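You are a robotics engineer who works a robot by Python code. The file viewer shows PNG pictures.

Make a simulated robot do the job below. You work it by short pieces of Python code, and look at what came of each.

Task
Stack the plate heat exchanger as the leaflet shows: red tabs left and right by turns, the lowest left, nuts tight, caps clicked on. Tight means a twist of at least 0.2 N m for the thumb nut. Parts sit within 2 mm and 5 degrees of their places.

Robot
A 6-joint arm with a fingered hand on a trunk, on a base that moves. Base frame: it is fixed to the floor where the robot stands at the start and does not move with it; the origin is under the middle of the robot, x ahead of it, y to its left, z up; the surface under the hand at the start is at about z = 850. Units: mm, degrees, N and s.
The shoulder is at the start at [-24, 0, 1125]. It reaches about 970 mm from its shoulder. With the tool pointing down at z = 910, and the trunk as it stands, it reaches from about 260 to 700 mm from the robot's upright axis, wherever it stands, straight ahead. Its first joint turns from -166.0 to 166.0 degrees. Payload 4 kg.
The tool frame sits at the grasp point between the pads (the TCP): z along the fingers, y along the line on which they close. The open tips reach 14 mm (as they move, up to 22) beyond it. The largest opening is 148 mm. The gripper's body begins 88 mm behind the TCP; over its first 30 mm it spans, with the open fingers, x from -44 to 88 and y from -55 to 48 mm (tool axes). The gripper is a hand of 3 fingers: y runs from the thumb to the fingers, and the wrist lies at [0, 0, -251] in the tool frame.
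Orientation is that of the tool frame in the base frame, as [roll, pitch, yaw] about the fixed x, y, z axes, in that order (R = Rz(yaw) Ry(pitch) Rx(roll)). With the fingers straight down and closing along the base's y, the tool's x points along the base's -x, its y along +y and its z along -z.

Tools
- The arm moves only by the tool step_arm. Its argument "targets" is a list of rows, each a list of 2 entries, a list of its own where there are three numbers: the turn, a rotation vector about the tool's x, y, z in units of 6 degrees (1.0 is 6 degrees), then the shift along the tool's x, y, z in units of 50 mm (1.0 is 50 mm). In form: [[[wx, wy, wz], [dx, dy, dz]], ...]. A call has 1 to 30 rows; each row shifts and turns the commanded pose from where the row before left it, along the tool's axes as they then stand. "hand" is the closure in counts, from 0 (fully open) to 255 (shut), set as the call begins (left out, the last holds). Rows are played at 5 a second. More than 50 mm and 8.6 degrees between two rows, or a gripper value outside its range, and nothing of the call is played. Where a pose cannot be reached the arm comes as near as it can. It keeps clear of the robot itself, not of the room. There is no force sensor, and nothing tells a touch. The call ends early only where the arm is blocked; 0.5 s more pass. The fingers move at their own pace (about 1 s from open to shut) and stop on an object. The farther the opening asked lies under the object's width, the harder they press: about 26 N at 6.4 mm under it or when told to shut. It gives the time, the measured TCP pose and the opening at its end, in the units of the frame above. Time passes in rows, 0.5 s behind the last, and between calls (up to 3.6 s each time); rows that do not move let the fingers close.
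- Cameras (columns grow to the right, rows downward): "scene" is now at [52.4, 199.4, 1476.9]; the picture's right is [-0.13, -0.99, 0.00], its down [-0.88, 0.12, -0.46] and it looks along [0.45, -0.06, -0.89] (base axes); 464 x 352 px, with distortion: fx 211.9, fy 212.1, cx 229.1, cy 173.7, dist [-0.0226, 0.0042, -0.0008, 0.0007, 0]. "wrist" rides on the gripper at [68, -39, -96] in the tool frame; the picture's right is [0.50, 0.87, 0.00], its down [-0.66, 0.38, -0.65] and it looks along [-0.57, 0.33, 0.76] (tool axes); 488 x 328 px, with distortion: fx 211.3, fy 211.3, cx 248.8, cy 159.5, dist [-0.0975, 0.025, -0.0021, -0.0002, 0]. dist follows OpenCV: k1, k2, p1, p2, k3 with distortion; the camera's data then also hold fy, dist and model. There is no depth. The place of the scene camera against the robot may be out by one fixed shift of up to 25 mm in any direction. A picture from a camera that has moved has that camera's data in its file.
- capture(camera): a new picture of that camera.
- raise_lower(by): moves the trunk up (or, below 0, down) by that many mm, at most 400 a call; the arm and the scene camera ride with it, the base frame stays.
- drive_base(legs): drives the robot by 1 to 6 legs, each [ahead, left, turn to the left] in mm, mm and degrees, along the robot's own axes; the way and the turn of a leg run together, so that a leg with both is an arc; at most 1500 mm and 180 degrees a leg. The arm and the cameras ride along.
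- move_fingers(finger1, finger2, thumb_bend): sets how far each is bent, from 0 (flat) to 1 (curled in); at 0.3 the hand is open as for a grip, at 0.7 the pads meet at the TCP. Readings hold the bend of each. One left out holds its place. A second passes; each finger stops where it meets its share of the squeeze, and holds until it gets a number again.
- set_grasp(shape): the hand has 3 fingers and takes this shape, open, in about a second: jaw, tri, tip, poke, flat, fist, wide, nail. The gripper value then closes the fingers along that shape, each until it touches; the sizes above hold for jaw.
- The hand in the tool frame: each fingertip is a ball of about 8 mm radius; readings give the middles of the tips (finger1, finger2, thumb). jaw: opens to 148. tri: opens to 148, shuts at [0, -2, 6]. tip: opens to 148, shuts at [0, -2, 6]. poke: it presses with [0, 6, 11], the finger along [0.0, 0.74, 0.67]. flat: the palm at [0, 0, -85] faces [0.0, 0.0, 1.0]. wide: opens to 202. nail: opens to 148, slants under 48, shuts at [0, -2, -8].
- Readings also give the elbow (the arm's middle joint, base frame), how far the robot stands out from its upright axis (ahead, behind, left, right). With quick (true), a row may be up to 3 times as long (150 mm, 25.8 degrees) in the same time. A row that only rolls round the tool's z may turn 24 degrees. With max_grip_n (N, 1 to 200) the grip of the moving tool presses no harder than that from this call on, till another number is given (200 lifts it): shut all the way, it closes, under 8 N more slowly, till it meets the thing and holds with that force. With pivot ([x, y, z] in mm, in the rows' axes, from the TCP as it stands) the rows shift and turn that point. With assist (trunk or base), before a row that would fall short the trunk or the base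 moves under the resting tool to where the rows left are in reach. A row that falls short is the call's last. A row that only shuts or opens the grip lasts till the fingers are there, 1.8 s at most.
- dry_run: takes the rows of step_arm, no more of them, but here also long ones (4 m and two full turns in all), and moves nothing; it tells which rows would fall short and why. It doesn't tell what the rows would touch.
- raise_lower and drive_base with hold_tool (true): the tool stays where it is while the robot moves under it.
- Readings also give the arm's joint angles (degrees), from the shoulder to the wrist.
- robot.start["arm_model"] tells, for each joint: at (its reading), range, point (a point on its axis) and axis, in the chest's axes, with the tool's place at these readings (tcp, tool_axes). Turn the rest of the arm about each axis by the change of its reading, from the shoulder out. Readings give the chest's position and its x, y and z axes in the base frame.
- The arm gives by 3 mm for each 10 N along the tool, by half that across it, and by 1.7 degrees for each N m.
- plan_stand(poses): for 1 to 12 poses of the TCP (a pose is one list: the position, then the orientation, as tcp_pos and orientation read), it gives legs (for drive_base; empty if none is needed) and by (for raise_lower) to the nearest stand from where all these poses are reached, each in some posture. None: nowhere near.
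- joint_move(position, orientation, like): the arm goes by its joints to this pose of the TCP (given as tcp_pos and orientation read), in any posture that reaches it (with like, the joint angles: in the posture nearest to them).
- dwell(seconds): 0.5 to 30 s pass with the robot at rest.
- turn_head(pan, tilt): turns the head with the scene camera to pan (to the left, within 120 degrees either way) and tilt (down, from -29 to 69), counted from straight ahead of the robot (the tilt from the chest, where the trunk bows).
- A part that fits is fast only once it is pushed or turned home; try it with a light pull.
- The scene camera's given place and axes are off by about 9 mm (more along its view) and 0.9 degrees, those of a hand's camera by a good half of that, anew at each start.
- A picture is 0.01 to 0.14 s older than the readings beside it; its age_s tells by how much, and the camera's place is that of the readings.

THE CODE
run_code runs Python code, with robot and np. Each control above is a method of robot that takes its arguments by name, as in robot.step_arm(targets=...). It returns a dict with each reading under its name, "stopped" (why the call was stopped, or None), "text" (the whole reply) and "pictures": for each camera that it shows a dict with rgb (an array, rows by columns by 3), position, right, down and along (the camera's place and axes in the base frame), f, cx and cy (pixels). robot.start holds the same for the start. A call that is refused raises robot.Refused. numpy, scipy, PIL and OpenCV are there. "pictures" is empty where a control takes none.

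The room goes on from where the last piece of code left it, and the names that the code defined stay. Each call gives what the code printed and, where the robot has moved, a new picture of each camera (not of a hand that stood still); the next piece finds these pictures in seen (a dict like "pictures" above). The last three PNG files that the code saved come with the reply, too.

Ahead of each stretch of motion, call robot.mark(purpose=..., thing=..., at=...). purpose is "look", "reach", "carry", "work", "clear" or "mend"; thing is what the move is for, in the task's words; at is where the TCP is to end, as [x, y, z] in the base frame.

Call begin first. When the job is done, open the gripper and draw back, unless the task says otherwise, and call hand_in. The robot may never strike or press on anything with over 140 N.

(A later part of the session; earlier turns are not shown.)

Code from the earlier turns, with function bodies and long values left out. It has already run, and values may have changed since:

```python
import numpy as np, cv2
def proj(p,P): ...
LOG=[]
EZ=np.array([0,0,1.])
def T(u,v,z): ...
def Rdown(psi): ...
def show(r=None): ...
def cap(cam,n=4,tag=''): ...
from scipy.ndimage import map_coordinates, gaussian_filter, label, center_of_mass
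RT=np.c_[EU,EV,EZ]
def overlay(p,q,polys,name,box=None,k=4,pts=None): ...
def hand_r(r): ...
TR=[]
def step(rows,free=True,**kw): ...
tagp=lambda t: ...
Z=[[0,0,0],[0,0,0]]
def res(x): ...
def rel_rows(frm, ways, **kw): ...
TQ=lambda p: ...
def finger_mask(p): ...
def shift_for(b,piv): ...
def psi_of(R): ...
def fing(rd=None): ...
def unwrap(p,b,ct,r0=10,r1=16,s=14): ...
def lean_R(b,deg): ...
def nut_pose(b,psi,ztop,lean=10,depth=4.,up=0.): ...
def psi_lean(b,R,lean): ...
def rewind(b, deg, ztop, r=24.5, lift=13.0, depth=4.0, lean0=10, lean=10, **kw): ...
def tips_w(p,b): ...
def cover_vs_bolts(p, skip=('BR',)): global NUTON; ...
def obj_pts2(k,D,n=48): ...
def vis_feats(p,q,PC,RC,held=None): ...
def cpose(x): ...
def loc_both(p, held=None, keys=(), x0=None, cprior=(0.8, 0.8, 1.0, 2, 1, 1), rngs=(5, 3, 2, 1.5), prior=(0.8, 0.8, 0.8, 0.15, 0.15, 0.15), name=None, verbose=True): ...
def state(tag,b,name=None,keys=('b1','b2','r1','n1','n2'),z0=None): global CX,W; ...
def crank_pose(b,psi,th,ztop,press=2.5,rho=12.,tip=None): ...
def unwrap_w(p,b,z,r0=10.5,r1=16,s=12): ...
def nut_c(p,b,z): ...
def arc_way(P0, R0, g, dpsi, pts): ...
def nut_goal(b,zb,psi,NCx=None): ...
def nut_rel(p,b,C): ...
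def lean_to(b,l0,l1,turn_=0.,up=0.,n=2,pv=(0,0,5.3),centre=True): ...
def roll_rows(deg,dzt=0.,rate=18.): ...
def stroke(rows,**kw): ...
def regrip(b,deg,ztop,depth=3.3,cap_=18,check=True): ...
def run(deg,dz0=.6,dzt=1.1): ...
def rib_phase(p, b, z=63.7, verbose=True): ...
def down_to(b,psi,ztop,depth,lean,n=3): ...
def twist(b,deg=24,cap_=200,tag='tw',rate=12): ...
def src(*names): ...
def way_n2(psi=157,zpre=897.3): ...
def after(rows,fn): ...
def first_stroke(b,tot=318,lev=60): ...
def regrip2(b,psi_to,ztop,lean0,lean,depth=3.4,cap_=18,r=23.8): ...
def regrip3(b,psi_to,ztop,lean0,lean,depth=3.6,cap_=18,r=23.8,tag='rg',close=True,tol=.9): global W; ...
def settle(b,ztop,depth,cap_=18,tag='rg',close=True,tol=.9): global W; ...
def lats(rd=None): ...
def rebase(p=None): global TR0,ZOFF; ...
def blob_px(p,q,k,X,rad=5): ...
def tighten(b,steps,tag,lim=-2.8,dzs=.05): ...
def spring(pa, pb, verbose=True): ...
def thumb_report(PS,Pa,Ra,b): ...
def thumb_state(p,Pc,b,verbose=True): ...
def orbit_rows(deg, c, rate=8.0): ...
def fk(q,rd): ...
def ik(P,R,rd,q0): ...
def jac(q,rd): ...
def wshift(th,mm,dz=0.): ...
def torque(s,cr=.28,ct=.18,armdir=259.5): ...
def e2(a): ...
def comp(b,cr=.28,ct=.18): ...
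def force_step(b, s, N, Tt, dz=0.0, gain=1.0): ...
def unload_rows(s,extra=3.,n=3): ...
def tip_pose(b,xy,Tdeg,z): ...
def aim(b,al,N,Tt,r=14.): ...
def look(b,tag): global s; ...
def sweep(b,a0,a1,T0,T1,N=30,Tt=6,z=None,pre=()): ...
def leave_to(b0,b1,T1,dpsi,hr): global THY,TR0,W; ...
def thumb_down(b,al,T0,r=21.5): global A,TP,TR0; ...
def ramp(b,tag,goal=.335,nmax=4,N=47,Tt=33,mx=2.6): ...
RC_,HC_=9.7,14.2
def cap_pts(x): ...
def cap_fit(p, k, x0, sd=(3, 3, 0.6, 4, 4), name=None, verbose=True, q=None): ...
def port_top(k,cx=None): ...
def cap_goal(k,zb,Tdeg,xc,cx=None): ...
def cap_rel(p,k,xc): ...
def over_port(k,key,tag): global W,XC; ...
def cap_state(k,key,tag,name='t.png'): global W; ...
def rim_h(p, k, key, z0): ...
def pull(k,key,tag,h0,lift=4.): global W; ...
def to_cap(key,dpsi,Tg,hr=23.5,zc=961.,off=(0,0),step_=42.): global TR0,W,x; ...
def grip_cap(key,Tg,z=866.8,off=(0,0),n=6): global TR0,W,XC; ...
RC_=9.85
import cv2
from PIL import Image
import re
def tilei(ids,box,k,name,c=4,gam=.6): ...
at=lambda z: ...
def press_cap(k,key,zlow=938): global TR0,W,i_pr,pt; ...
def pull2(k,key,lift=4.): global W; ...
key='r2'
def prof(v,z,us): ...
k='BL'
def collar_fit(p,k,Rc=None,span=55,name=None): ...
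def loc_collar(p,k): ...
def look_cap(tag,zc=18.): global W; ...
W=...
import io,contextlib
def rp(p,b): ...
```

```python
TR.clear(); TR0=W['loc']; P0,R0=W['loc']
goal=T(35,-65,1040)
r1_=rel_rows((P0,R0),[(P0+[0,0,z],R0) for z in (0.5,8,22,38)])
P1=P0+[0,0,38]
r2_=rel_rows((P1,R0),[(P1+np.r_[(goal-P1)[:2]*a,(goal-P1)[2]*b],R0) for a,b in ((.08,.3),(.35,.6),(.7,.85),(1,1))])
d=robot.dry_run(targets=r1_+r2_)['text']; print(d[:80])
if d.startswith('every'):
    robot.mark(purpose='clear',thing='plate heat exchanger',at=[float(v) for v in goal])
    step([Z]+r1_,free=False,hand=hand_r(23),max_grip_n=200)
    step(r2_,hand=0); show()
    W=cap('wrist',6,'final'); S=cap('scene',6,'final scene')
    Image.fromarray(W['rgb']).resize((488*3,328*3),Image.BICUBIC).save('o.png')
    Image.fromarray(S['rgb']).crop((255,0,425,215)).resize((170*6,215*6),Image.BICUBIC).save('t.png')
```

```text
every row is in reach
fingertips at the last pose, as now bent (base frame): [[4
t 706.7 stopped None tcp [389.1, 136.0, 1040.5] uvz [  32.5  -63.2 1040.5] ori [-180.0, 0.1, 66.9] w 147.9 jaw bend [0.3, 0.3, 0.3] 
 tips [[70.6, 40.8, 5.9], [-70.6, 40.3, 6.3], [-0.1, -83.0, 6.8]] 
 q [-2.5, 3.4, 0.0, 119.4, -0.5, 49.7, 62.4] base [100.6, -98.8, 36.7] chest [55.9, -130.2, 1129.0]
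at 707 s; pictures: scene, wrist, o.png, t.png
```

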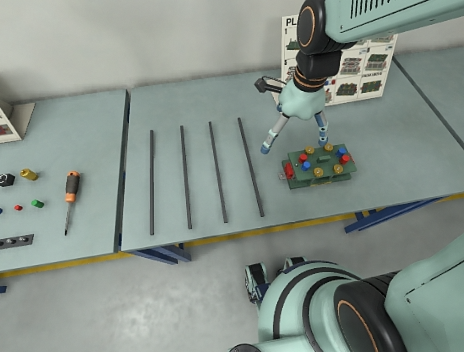

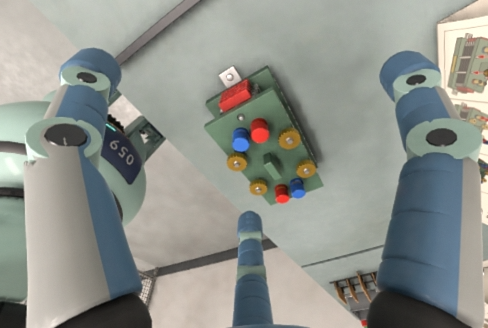

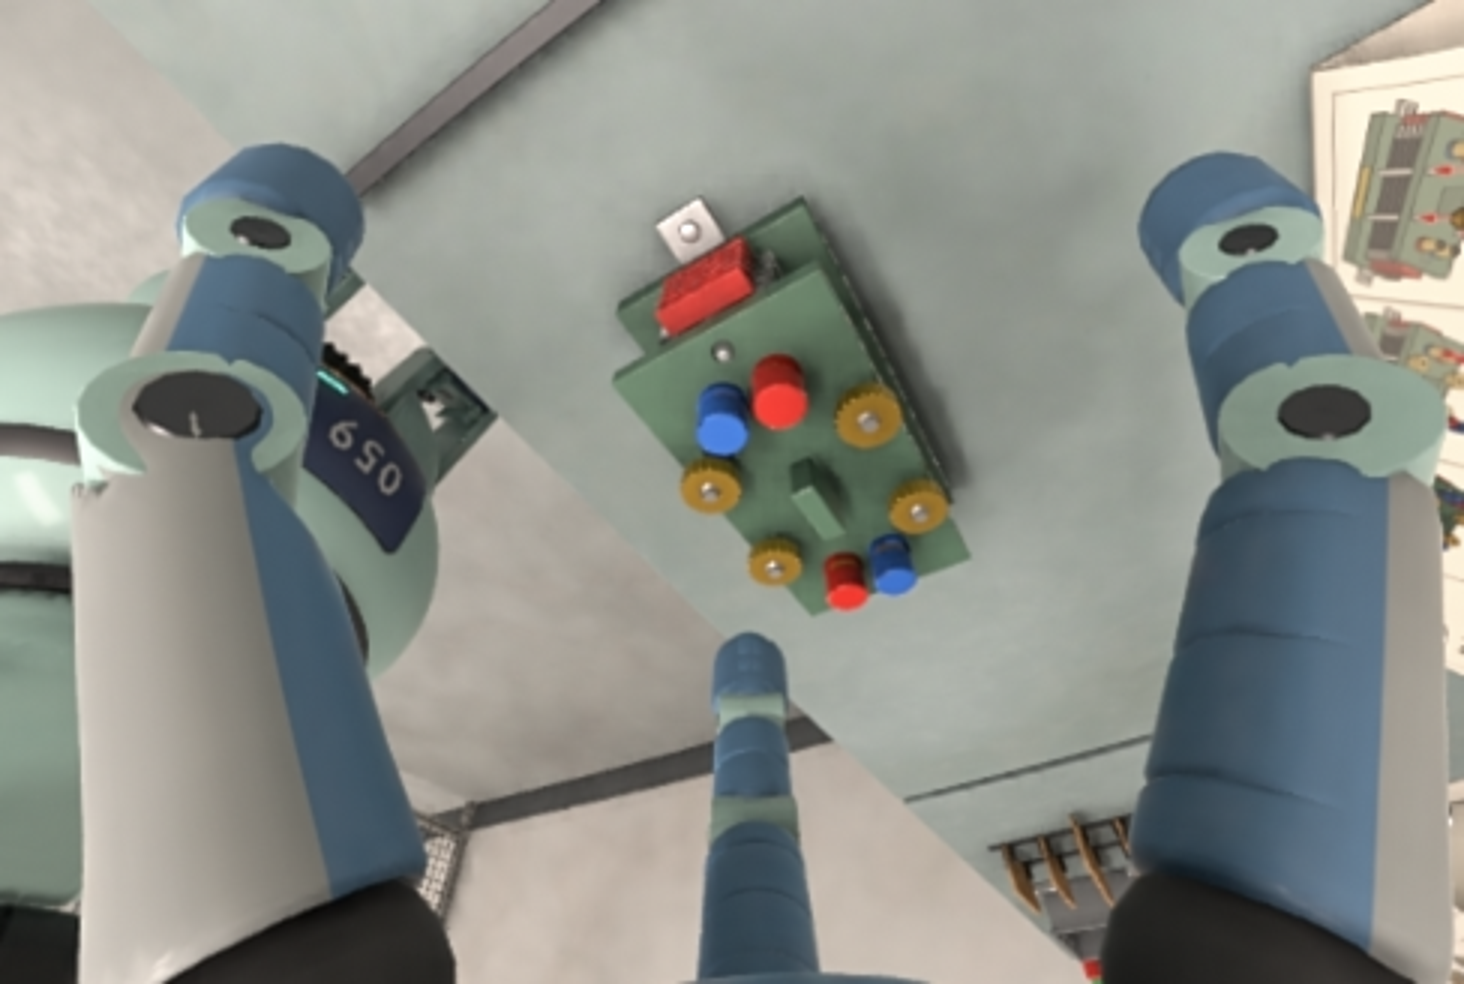

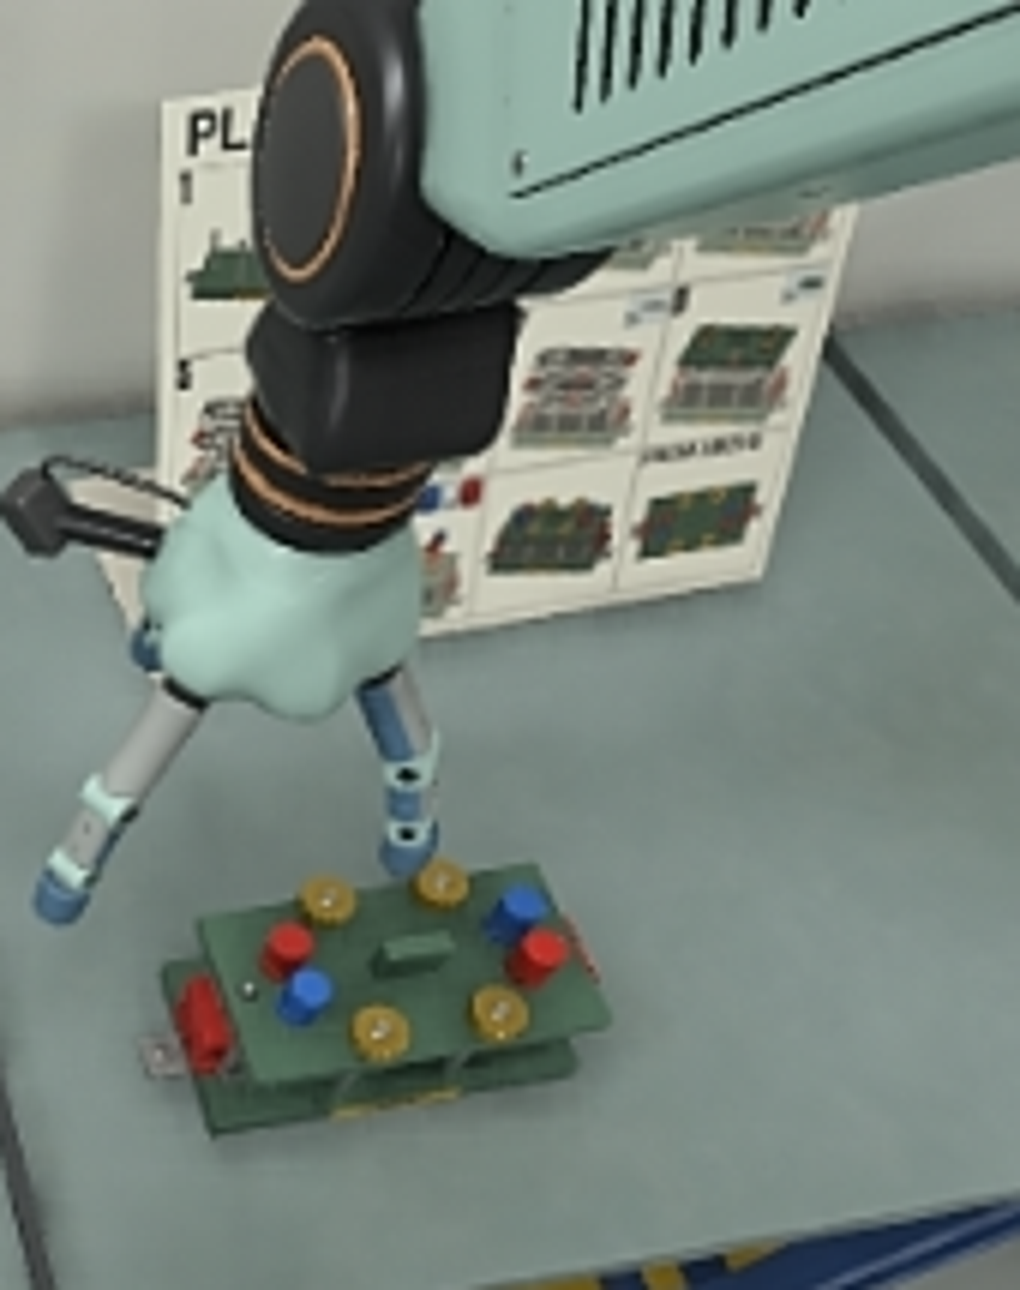

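```python
KEY={'FR':'r1','BR':'b2','FL':'b1','BL':'r2'}
try:
    loc_both(W,held=None,keys=[],cprior=(.3,.3,.3,.3,.3,.2),verbose=True)
except Exception as e: print('loc',e)
for tg,ks in (('b1 pulled',('FR','BR','FL')),('r2 released 2',('FR','BR','BL')),('r2 after 2',('FR','BR','BL')),('r2 pulled',('FR','BR','BL')),('final',('FR','BR','FL','BL'))):
    p=tagp(tg); o=[]
    for kk in ks:
        try: o.append((kk,round(float(rim_h(p,kk,KEY[kk],22.8)),1)))
        except Exception as e: o.append((kk,type(e).__name__))
    print(tg,o)
a=Image.fromarray(robot.start['pictures']['scene']['rgb']).resize((928,704),Image.BICUBIC); b=Image.fromarray(S['rgb']).resize((928,704),Image.BICUBIC)
o=Image.new('RGB',(928,1408)); o.paste(a,(0,0)); o.paste(b,(0,704)); o.save('o.png')
p=tagp('r2 pulled'); Image.fromarray(p['rgb']).crop((265,200,340,255)).resize((75*12,55*12),Image.BICUBIC).save('t.png')
```

```text
final d [ 0.43 -0.67 -0.24 -0.06 -0.09 -0.07] cover [ 0.42 -0.66 49.69 -0.14  0.14  0.14] sd [0.27 0.26 0.27 0.27 0.22 0.16] top at bolts {'BR': 49.5, 'FL': 49.9, 'FR': 49.7, 'BL': 49.7} 70 37 []
b1 pulled [('FR', 22.1), ('BR', 23.1), ('FL', 22.6)]
r2 released 2 [('FR', 22.5), ('BR', 23.7), ('BL', 23.8)]
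r2 after 2 [('FR', 22.6), ('BR', 23.9), ('BL', 22.6)]
r2 pulled [('FR', 22.6), ('BR', 23.4), ('BL', 22.4)]
final [('FR', 21.9), ('BR', 23.1), ('FL', 23.7), ('BL', 22.4)]
at 707 s; pictures: o.png, t.png
```

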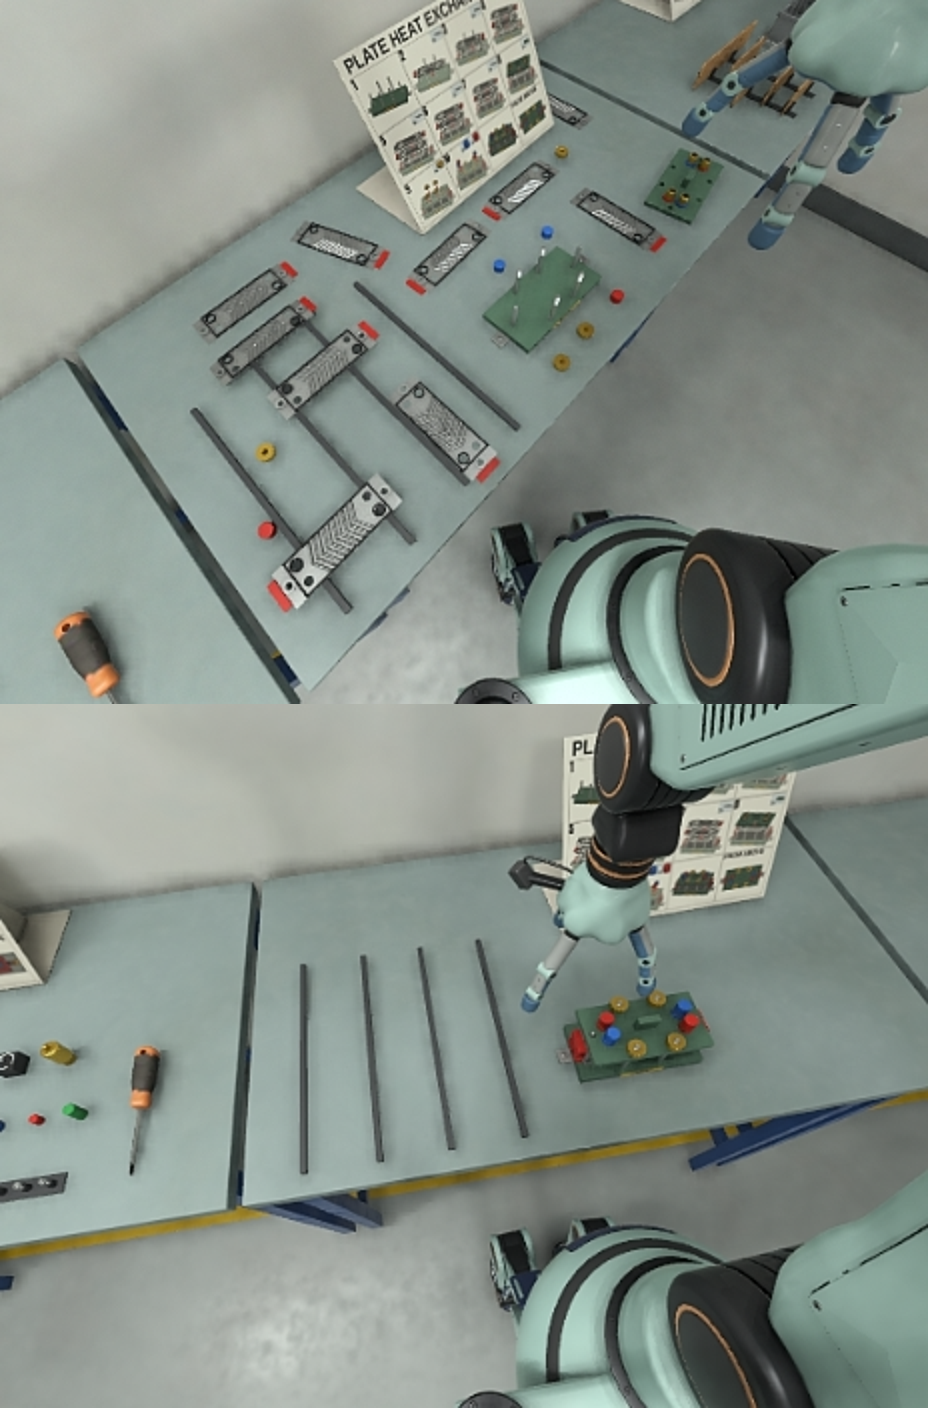

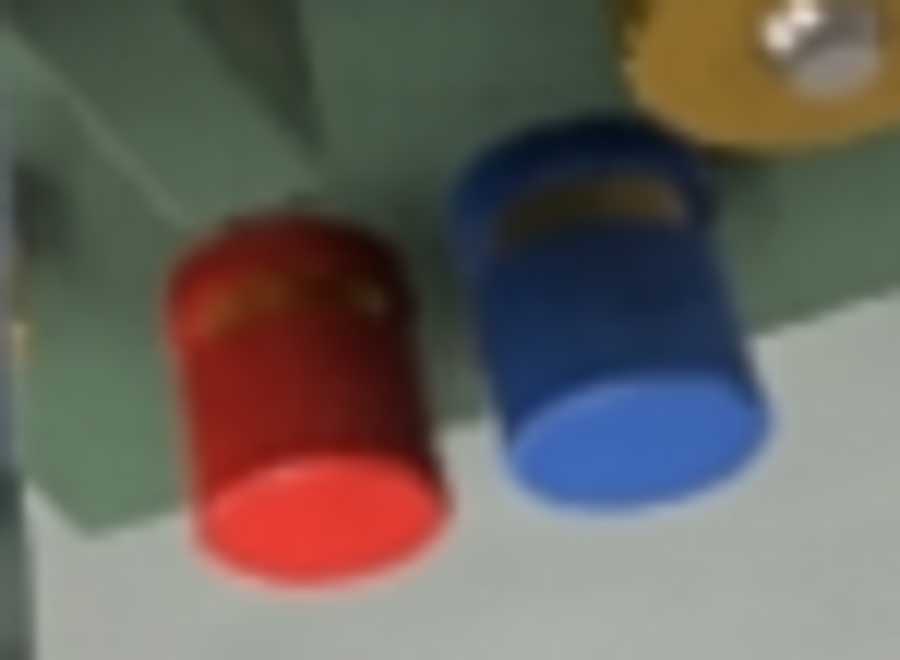

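```python
def side_prof(p,kk,azs=(-20,-10,0,10,20),R_=9.85):
    P,R=p['loc']; q=TQ(p); Cw=port_top(kk,p['cov'])-[0,0,20]; cam=P+R@q['position']; v=cam-Cw; a0=np.arctan2(v[1],v[0]); zs=np.arange(-6,46,.1); out=[]
    for a in azs:
        e=np.array([np.cos(a0+np.radians(a)),np.sin(a0+np.radians(a)),0]); X=Cw+e*R_+zs[:,None]*EZ; uv=proj(q,(X-P)@R).astype(np.float32)
        out.append(np.stack([cv2.remap(p['rgbf'][...,c].astype(np.float32),uv[None,:,0],uv[None,:,1],cv2.INTER_CUBIC)[0] for c in range(3)],-1))
    return zs,np.mean(out,0),np.degrees(np.arctan2(np.hypot(*v[:2]),v[2]-22))
from PIL import ImageDraw
def plot_profs(items,name):
    Wd,Hh=1300,190; im=Image.new('RGB',(Wd,Hh*len(items)),'white'); d=ImageDraw.Draw(im)
    for j,(tg,kk) in enumerate(items):
        p=tagp(tg); zs,pr,ang=side_prof(p,kk); X=(zs+6)*25; y0=Hh*(j+1)-8
        for z in range(-5,46):
            d.line([((z+6)*25,y0),((z+6)*25,y0-Hh+12)],fill=(200,200,200) if z%5 else (120,120,120))
            if z%5==0: d.text(((z+6)*25+2,y0-Hh+12),str(z),fill='black')
        for c,col in enumerate(('red','green','blue')): d.line(list(zip(X,y0-np.sqrt(np.clip(pr[:,c],0,255))*10.5)),fill=col,width=2)
        d.text((1000,y0-20),'%s %s view %.0f'%(tg,kk,ang),fill='black')
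        L=pr.sum(1); g=np.gradient(gaussian_filter(L,3)); m=(zs>19)&(zs<27); zt=zs[m][g[m].argmax()]
        m=(zs>-4)&(zs<2.5); gg=np.gradient(gaussian_filter(pr[:,1],3)); zc=zs[m][gg[m].argmin()]
        ch=(pr[:,0]-pr[:,2]) if kk in('FL','BR') else pr[:,1]/(pr[:,0]+5); gc=np.gradient(gaussian_filter(ch,3)); m=(zs>6)&(zs<13); zr=zs[m][gc[m].argmin()]
        print('%-14s %s view %.0f  collar %.1f rim %.1f top %.1f | top-collar %.1f rim-collar %.1f'%(tg,kk,ang,zc,zr,zt,zt-zc,zr-zc))
    im.save(name)
plot_profs([('r2 pulled','FR'),('r2 pulled','BR'),('r2 after 2','FR'),('r2 after 2','BR'),('b1 released','FR'),('b1 released','BR'),('b1 pulled','FR'),('b1 pulled','BR')],'o.png')
plot_profs([('b2 released','BR'),('b2 home?','BR'),('b2 released 2','BR'),('b2 after 2','BR'),('b2 home 2','BR'),('r2 released 2','BL'),('r2 after 2','BL'),('r2 home','BL'),('r2 home 2','BL')],'t.png')
```

```text
r2 pulled      FR view 64  collar -1.0 rim 8.5 top 21.6 | top-collar 22.6 rim-collar 9.5
r2 pulled      BR view 63  collar -0.2 rim 9.3 top 22.9 | top-collar 23.1 rim-collar 9.5
r2 after 2     FR view 59  collar 0.7 rim 9.0 top 22.0 | top-collar 21.3 rim-collar 8.3
r2 after 2     BR view 59  collar 0.2 rim 9.9 top 23.3 | top-collar 23.1 rim-collar 9.7
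b1 released    FR view 51  collar -0.5 rim 6.1 top 21.9 | top-collar 22.4 rim-collar 6.6
b1 released    BR view 48  collar -0.7 rim 8.9 top 22.8 | top-collar 23.5 rim-collar 9.6
b1 pulled      FR view 56  collar -0.3 rim 8.7 top 21.7 | top-collar 22.0 rim-collar 9.0
b1 pulled      BR view 53  collar -0.6 rim 8.9 top 22.9 | top-collar 23.5 rim-collar 9.5
b2 released    BR view 32  collar -0.8 rim 11.2 top 23.3 | top-collar 24.1 rim-collar 12.0
b2 home?       BR view 38  collar -2.6 rim 7.8 top 21.4 | top-collar 24.0 rim-collar 10.4
b2 released 2  BR view 33  collar -1.9 rim 9.5 top 22.4 | top-collar 24.3 rim-collar 11.4
b2 after 2     BR view 33  collar -2.0 rim 9.7 top 22.1 | top-collar 24.1 rim-collar 11.7
b2 home 2      BR view 38  collar -2.1 rim 8.7 top 21.8 | top-collar 23.9 rim-collar 10.8
r2 released 2  BL view 32  collar -0.5 rim 10.5 top 23.2 | top-collar 23.7 rim-collar 11.0
r2 after 2     BL view 33  collar -0.6 rim 13.0 top 21.9 | top-collar 22.5 rim-collar 13.6
r2 home        BL view 37  collar -0.6 rim 10.0 top 23.5 | top-collar 24.1 rim-collar 10.6
r2 home 2      BL view 38  collar -1.0 rim 8.8 top 21.8 | top-collar 22.8 rim-collar 9.8
at 707 s; pictures: o.png, t.png
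```

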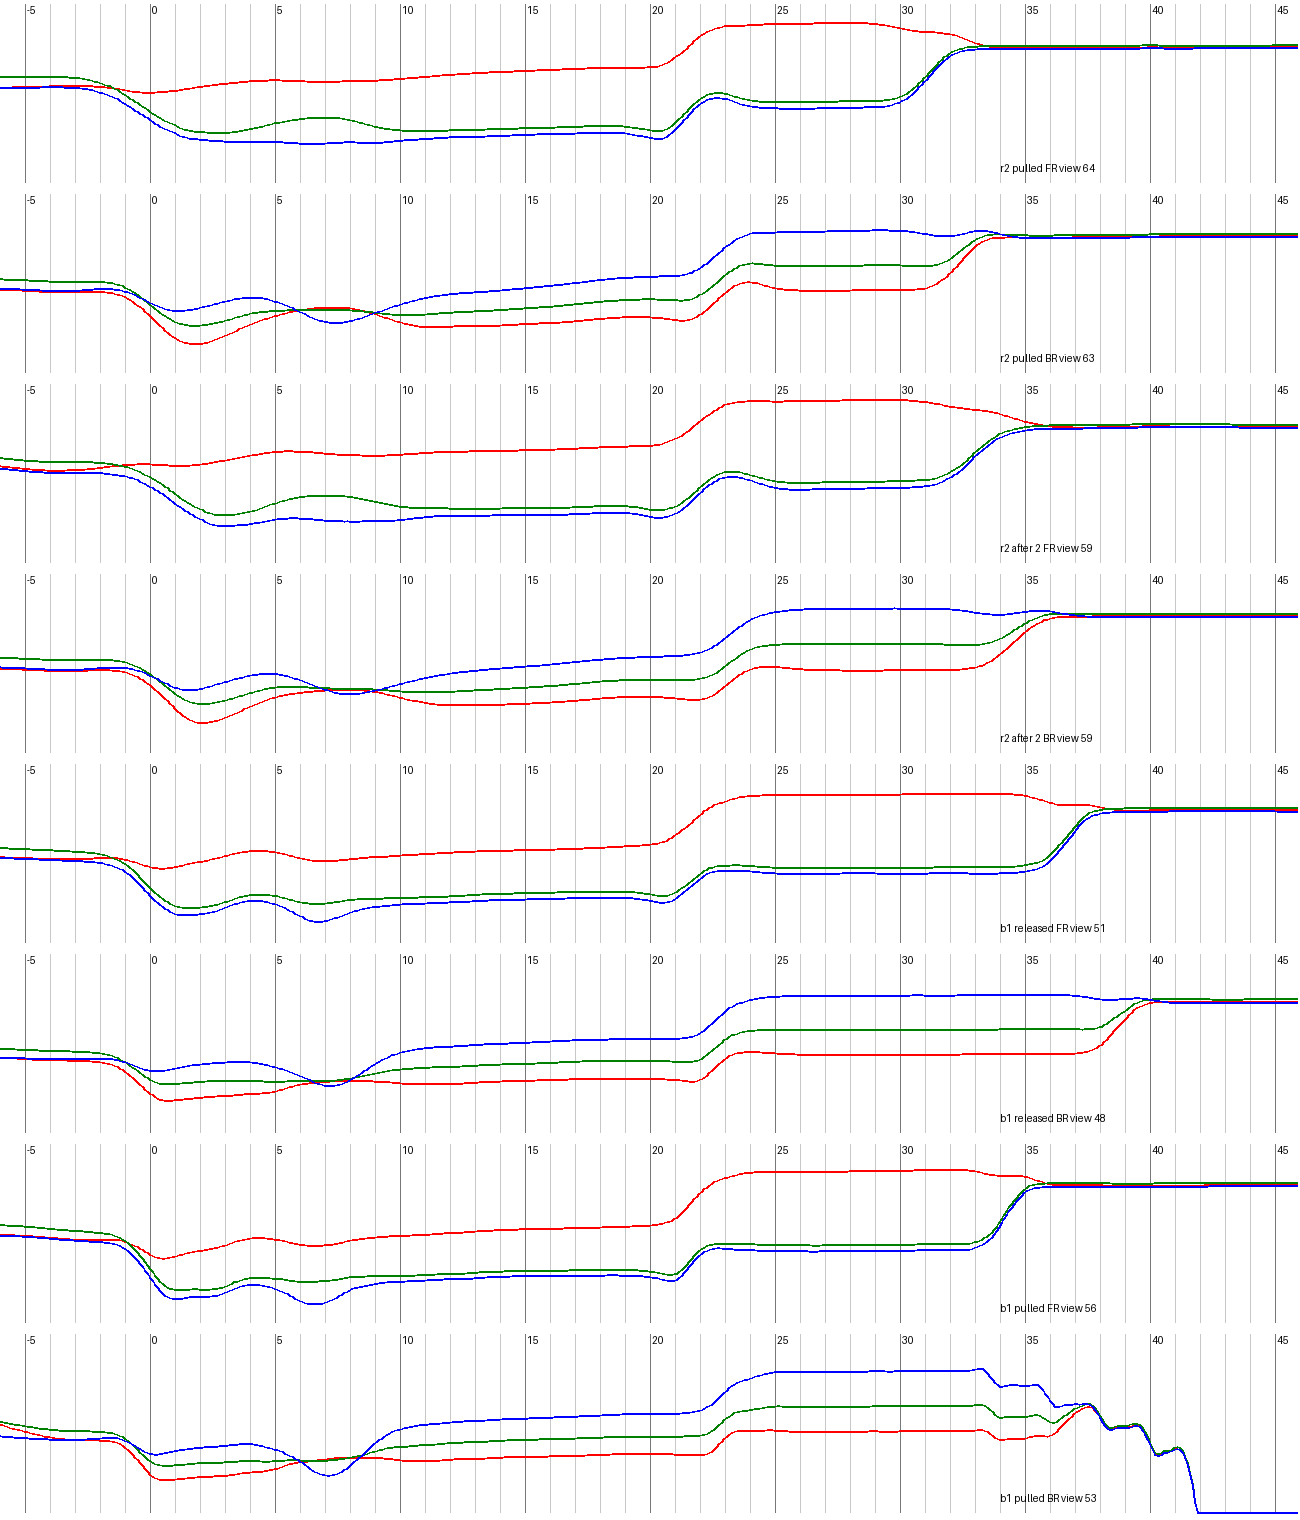

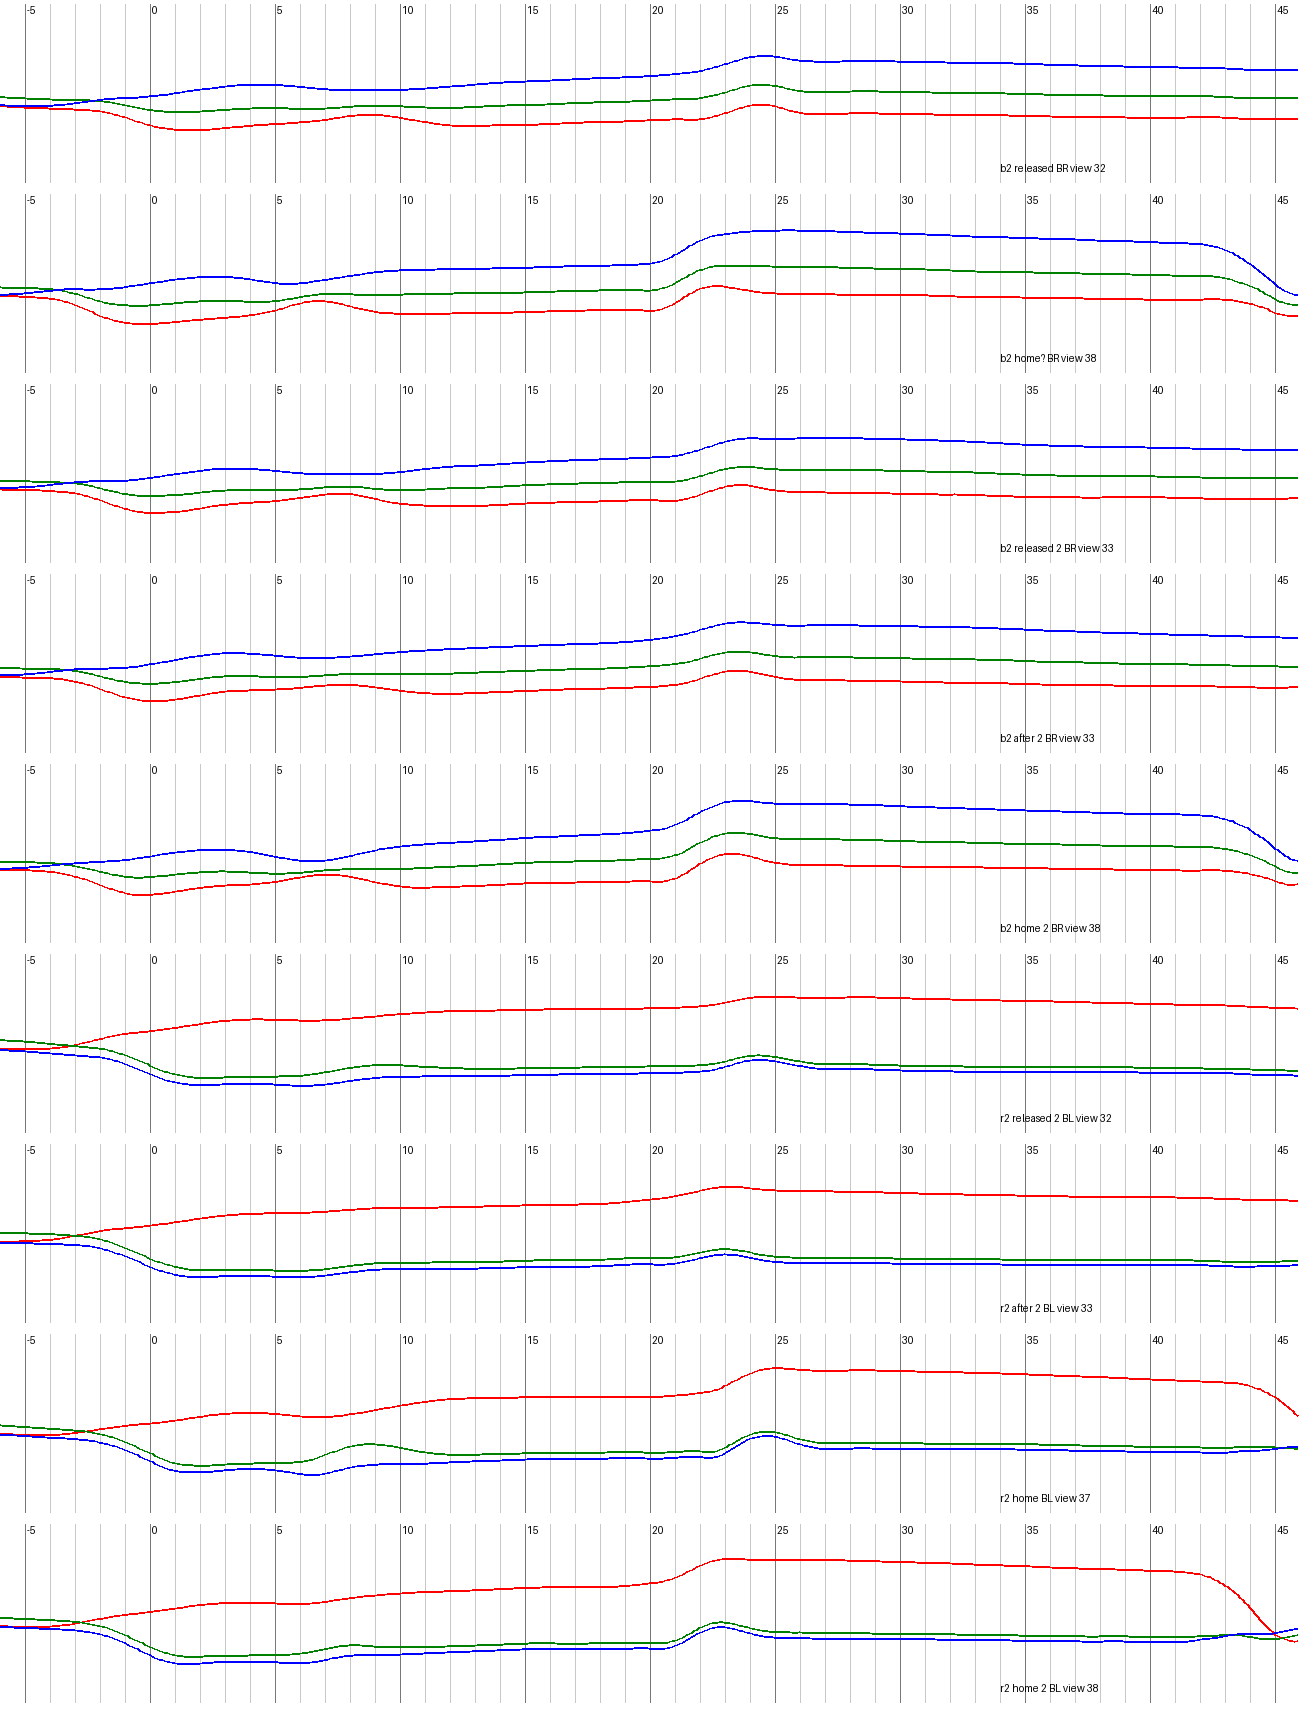

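```python
plot_profs([('final','FL'),('final','BL'),('final','FR'),('final','BR'),('b1 released','FL'),('b1 home','FL'),('b1 pulled','FL'),('r1 free','FR'),('r1 pressed','FR')],'o.png')
def ovl(tg,kk,h,box=24,k_=14):
    p=tagp(tg); P,R=p['loc']; q=TQ(p); Cw=port_top(kk,p['cov'])-[0,0,20]; a=np.linspace(0,2*np.pi,60); cc=np.c_[np.cos(a),np.sin(a),0*a]
    c=np.round(proj(q,R.T@(Cw+[0,0,12]-P))).astype(int)
    overlay(p,q,[(Cw+cc*10.4-P)@R,(Cw+cc*9.85+[0,0,h]-P)@R],'tmp.png',box=(c[0]-box,c[1]-box,c[0]+box,c[1]+box),k=k_); return Image.open('tmp.png').copy()
ims=[ovl('r2 home 2','FL',22.2,26,9),ovl('r2 pulled','FL',22.2,26,9),ovl('r2 after 2','FL',22.2,26,9),ovl('final','FL',22.2,18,13),ovl('final','BL',22.2,18,13),ovl('final','BR',22.2,18,13)]
o=Image.new('RGB',(468*3,468*2))
for i,m in enumerate(ims): o.paste(m,((i%3)*468,(i//3)*468))
o.save('t.png')
import os; os.remove('tmp.png')
```

```text
final          FL view 37  collar -0.2 rim 12.4 top 21.9 | top-collar 22.1 rim-collar 12.6
final          BL view 35  collar 0.2 rim 10.8 top 21.5 | top-collar 21.3 rim-collar 10.6
final          FR view 52  collar 0.4 rim 8.6 top 21.0 | top-collar 20.6 rim-collar 8.2
final          BR view 52  collar -0.2 rim 10.9 top 22.9 | top-collar 23.1 rim-collar 11.1
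b1 released    FL view 32  collar -0.3 rim 10.7 top 22.9 | top-collar 23.2 rim-collar 11.0
b1 home        FL view 38  collar 2.5 rim 6.1 top 21.8 | top-collar 19.3 rim-collar 3.6
b1 pulled      FL view 37  collar 2.5 rim 6.1 top 21.6 | top-collar 19.1 rim-collar 3.6
r1 free        FR view 31  collar -0.8 rim 9.4 top 22.5 | top-collar 23.3 rim-collar 10.2
r1 pressed     FR view 36  collar -0.6 rim 10.4 top 21.7 | top-collar 22.3 rim-collar 11.0
at 707 s; pictures: o.png, t.png
```

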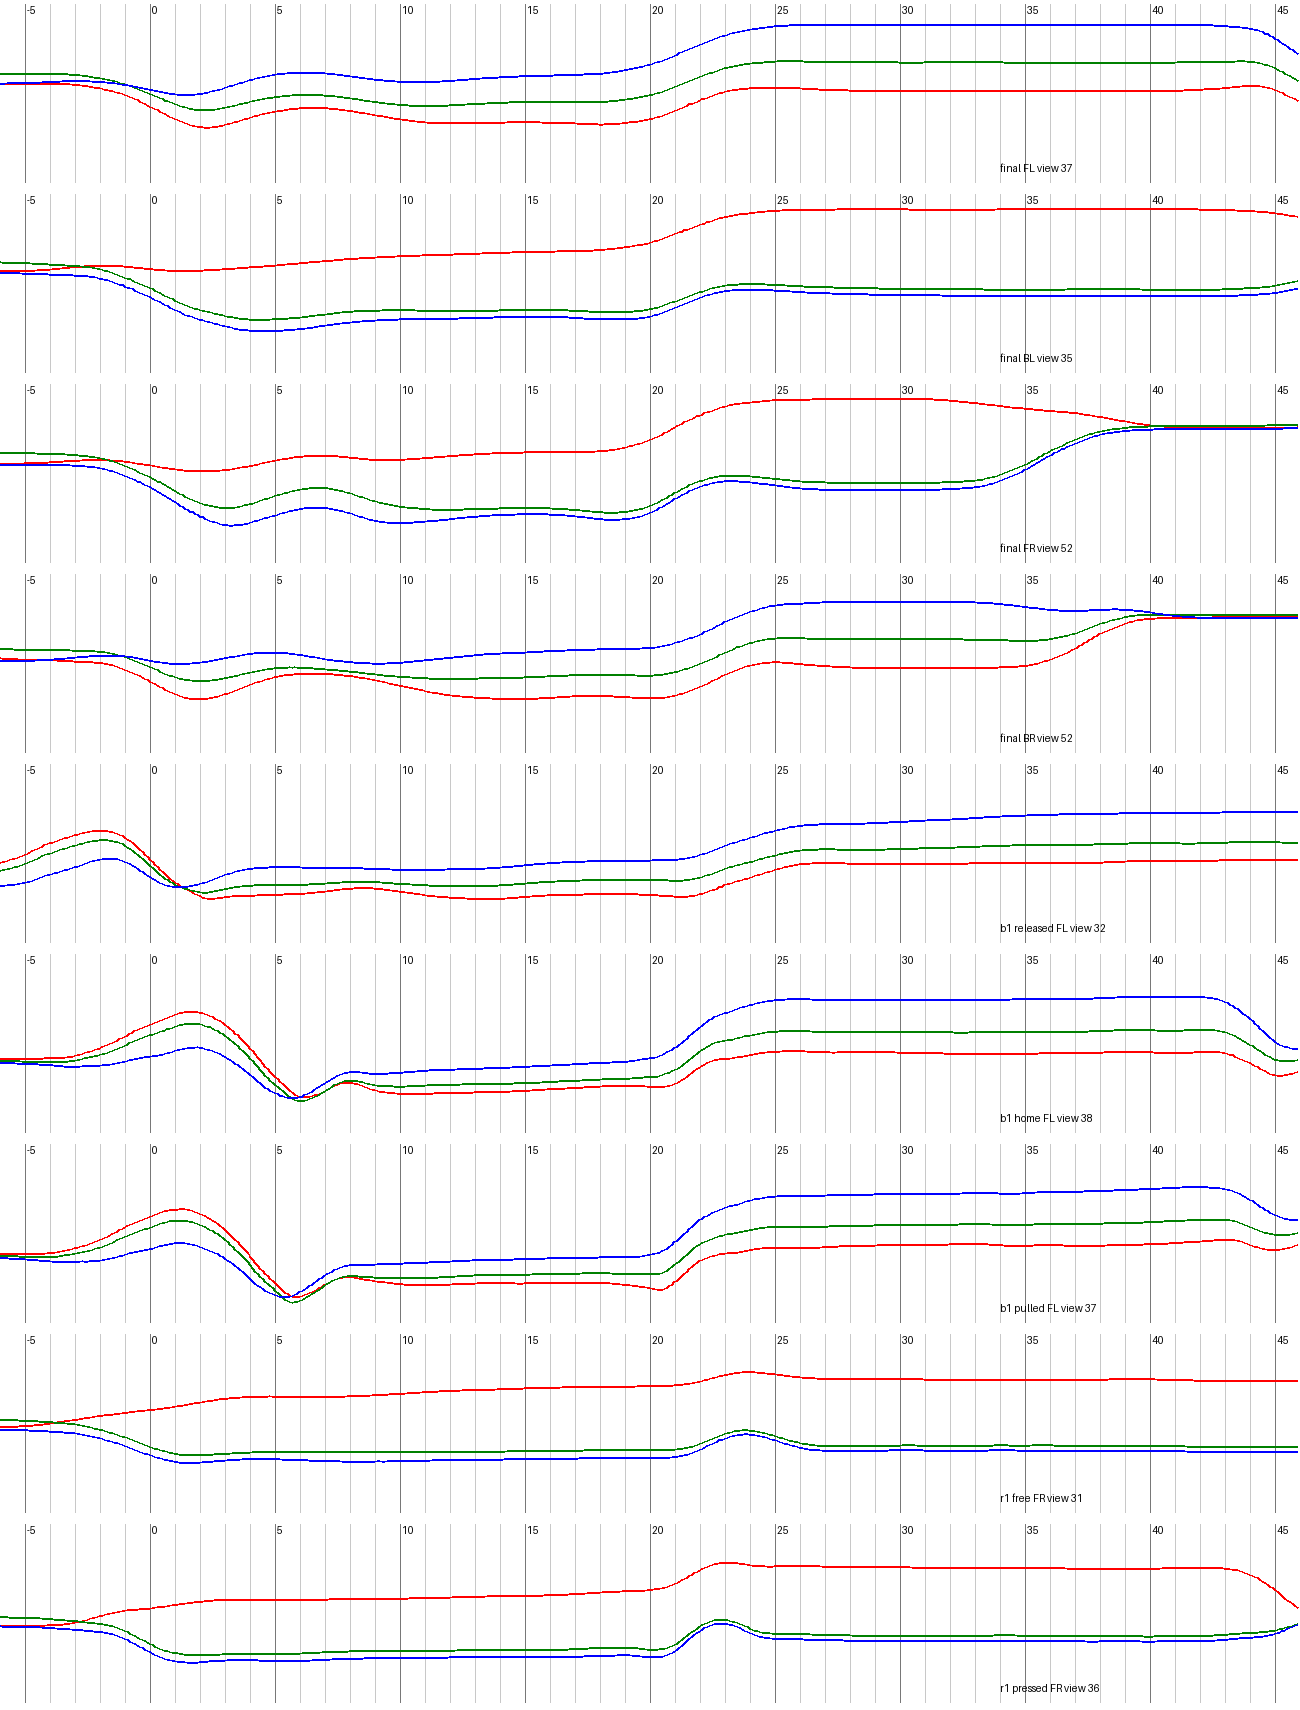

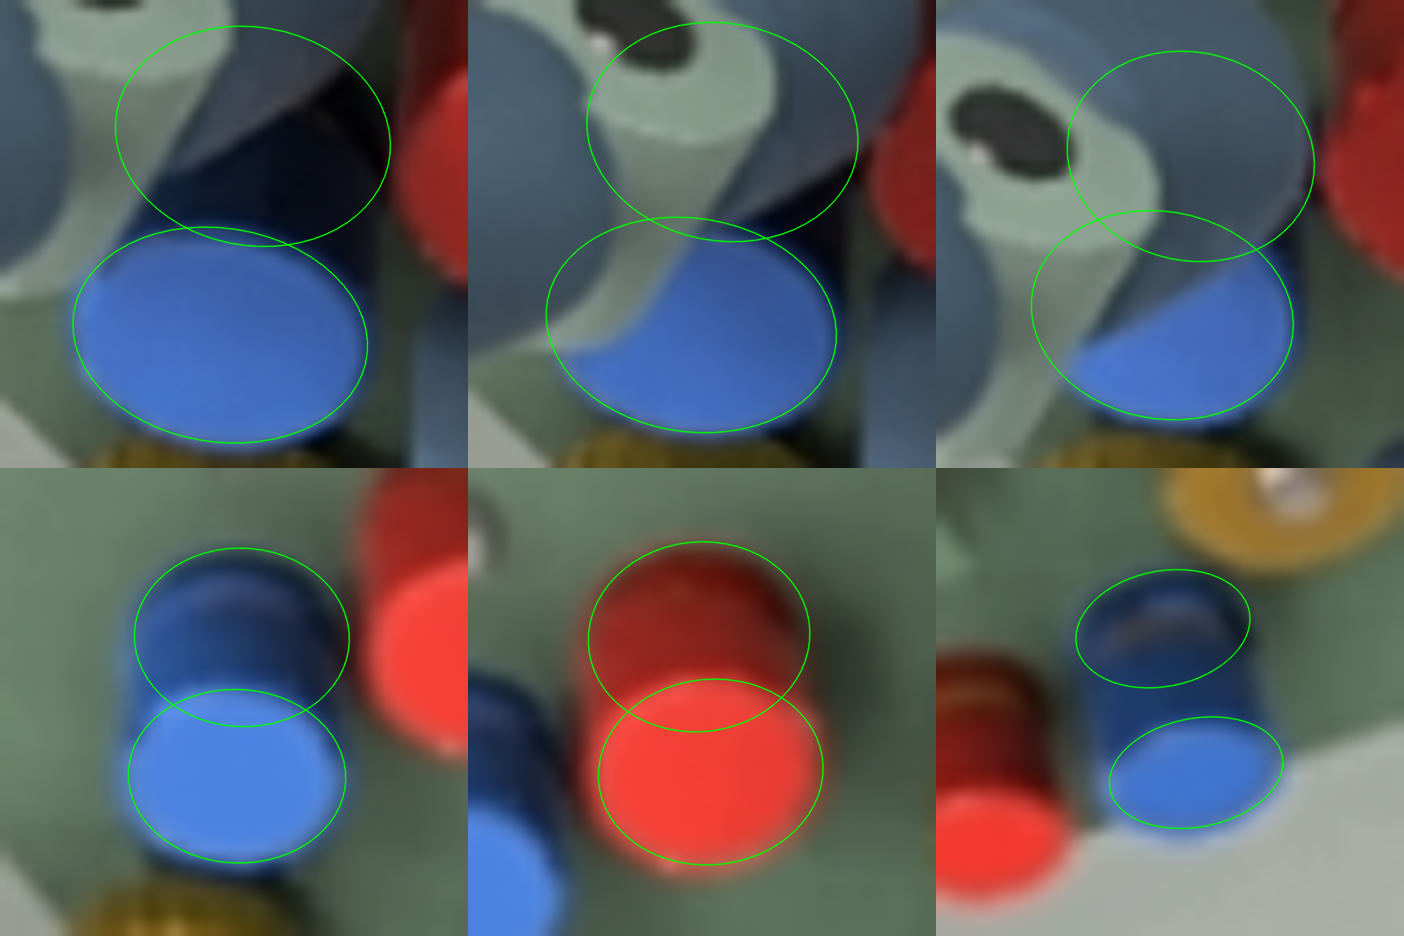

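```python
p365=[p for p in LOG if p['i']==365][0]; p365['tag']='b2 first press'
plot_profs([('b2 first press','BR')],'tmp.png'); os.remove('tmp.png')
k='BR'; key='b2'; Tk=210; Rg=Rdown(Tk-233); pt=port_top(k,W['cov'])
Pm,Rm=W['loc']; TR.clear(); TR0=(Pm,Rm)
pts=[(.05,1038,.1),(.2,1030,.3),(.43,1016,.5),(.67,1000,.7),(.86,983,.9),(.97,969,1),(1,961,1),(1,956.5,1)]
rows=rel_rows((Pm,Rm),arc_way(Pm,Rm,at(956.5),0,pts)); d=robot.dry_run(targets=rows)['text']; print(d[:80])
if d.startswith('every'):
    robot.mark(purpose='mend',thing='blue cap',at=[float(v) for v in at(933)[0]])
    step(rows,free=False,hand=hand_r(9),max_grip_n=200); show(); fing()
    W=cap('wrist',4,'b2 over again'); loc_both(W,held=(np.array([0,0,18.]),RC_+.5,HC_),keys=[],cprior=(.3,.3,.3,.3,.3,.2),name='o.png')
    print(loc_collar(W,k),(RT.T@(W['loc'][0]-port_top(k,W['cov']))).round(2),W['loc'][0][2])
    tilei([W['i']],(226,88,278,168),7.5,'t.png',c=1)
```

```text
b2 first press BR view 37  collar -1.5 rim 7.9 top 21.2 | top-collar 22.7 rim-collar 9.4
every row is in reach
fingertips at the last pose, as now bent (base frame): [[5
t 708.7 stopped None tcp [481.7, -19.5, 953.7] uvz [212.4 -82.8 953.7] ori [-179.9, 0.0, 66.9] w 105.5 jaw bend [0.43, 0.44, 0.39] 
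 tips [[51.1, 29.1, 5.9], [-48.5, 28.2, 6.2], [-0.8, -65.9, 5.9]] 
 q [24.5, 14.9, 0.0, 121.4, 5.3, 37.0, 31.0] base [100.6, -98.8, 36.7] chest [55.8, -130.3, 1129.0]
  r [58.8 56.1 65.9] lat [-0.3 -0.2 -0.8] centre [ 1.61 -5.54  6.   60.41] lead deg [ 5. -4. -2.]
b2 over again d [-0.05 -1.91 -0.08 -0.06 -0.03 -0.09] cover [ 0.52 -0.34 49.56 -0.02  0.16  0.3 ] sd [0.24 0.21 0.26 0.24 0.23 0.14] top at bolts {'BR': 49.5, 'FL': 49.7, 'FR': 49.5, 'BL': 49.6} 41 31 []
[-0.09889304 -0.11842694] [-0.16 -1.42 20.35] 953.9292796763816
at 709 s; pictures: scene, wrist, o.png, t.png
```

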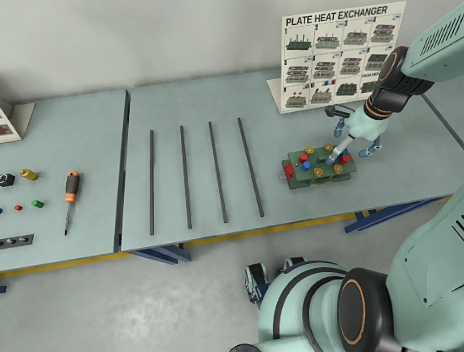

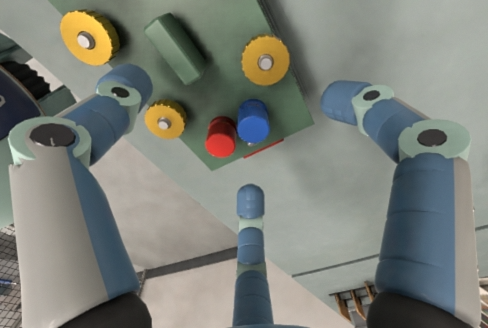

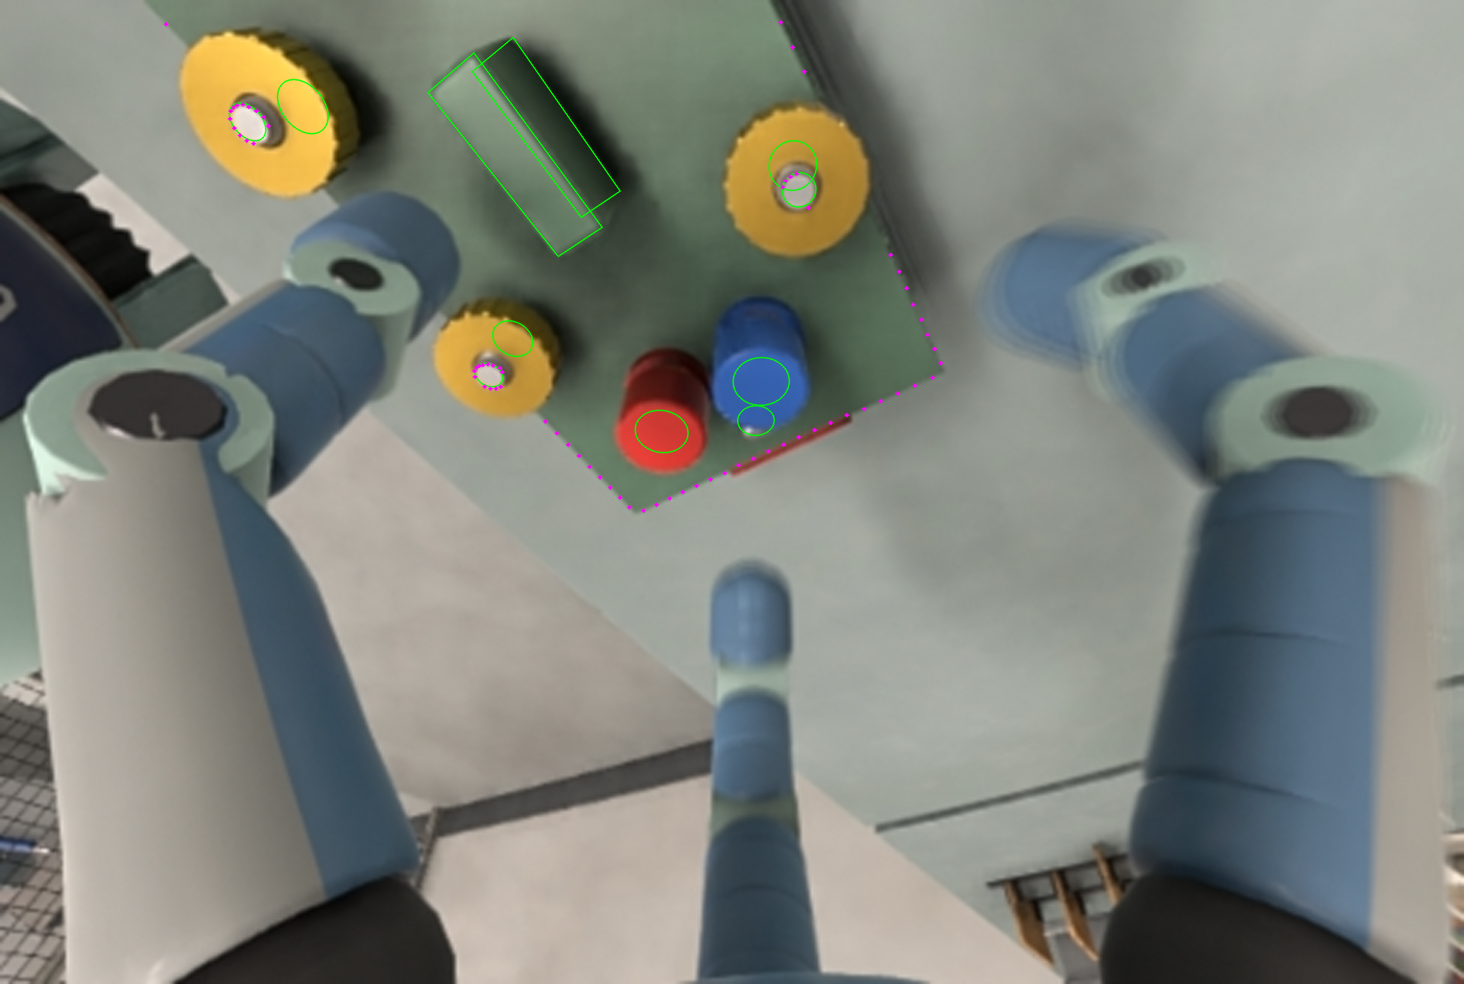

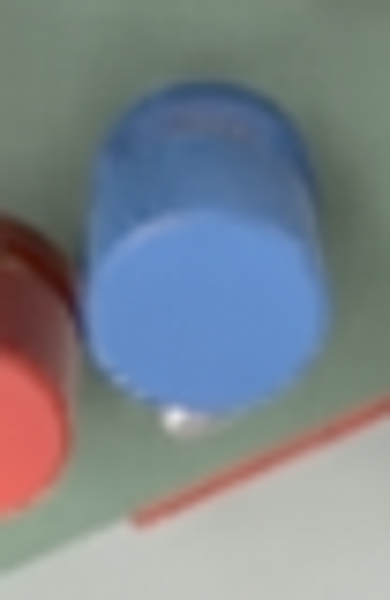

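```python
plot_profs([('b2 over again','BR'),('b2 over again','FR')],'tmp.png'); os.remove('tmp.png')
i_rel=W['i']; pt=port_top(k,W['cov']); TR.clear(); TR0=W['loc']
step(rel_rows(W['loc'],[at(955.5)]),free=False); show(); fing()
```

```text
b2 over again  BR view 33  collar -0.9 rim 10.2 top 22.9 | top-collar 23.8 rim-collar 11.1
b2 over again  FR view 38  collar -0.9 rim 8.6 top 22.0 | top-collar 22.9 rim-collar 9.5
t 712.1 stopped None tcp [483.4, -20.8, 956.7] uvz [214.5 -82.2 956.7] ori [-179.7, -0.2, 67.3] w 48.0 jaw bend [0.7, 0.7, 0.41] 
 tips [[7.0, 2.9, 7.5], [-5.7, 2.1, 7.6], [-0.8, -65.9, 5.9]] 
 q [24.6, 14.8, 0.0, 121.1, 5.8, 37.4, 30.1] base [100.6, -98.8, 36.7] chest [55.9, -130.3, 1129.0]
  r [ 7.5  6.  65.9] lat [-1.   1.  -0.8] centre [  2.79 -31.46   7.    34.62] lead deg [ 53. -46.  -6.]
at 712 s; pictures: scene, wrist
```

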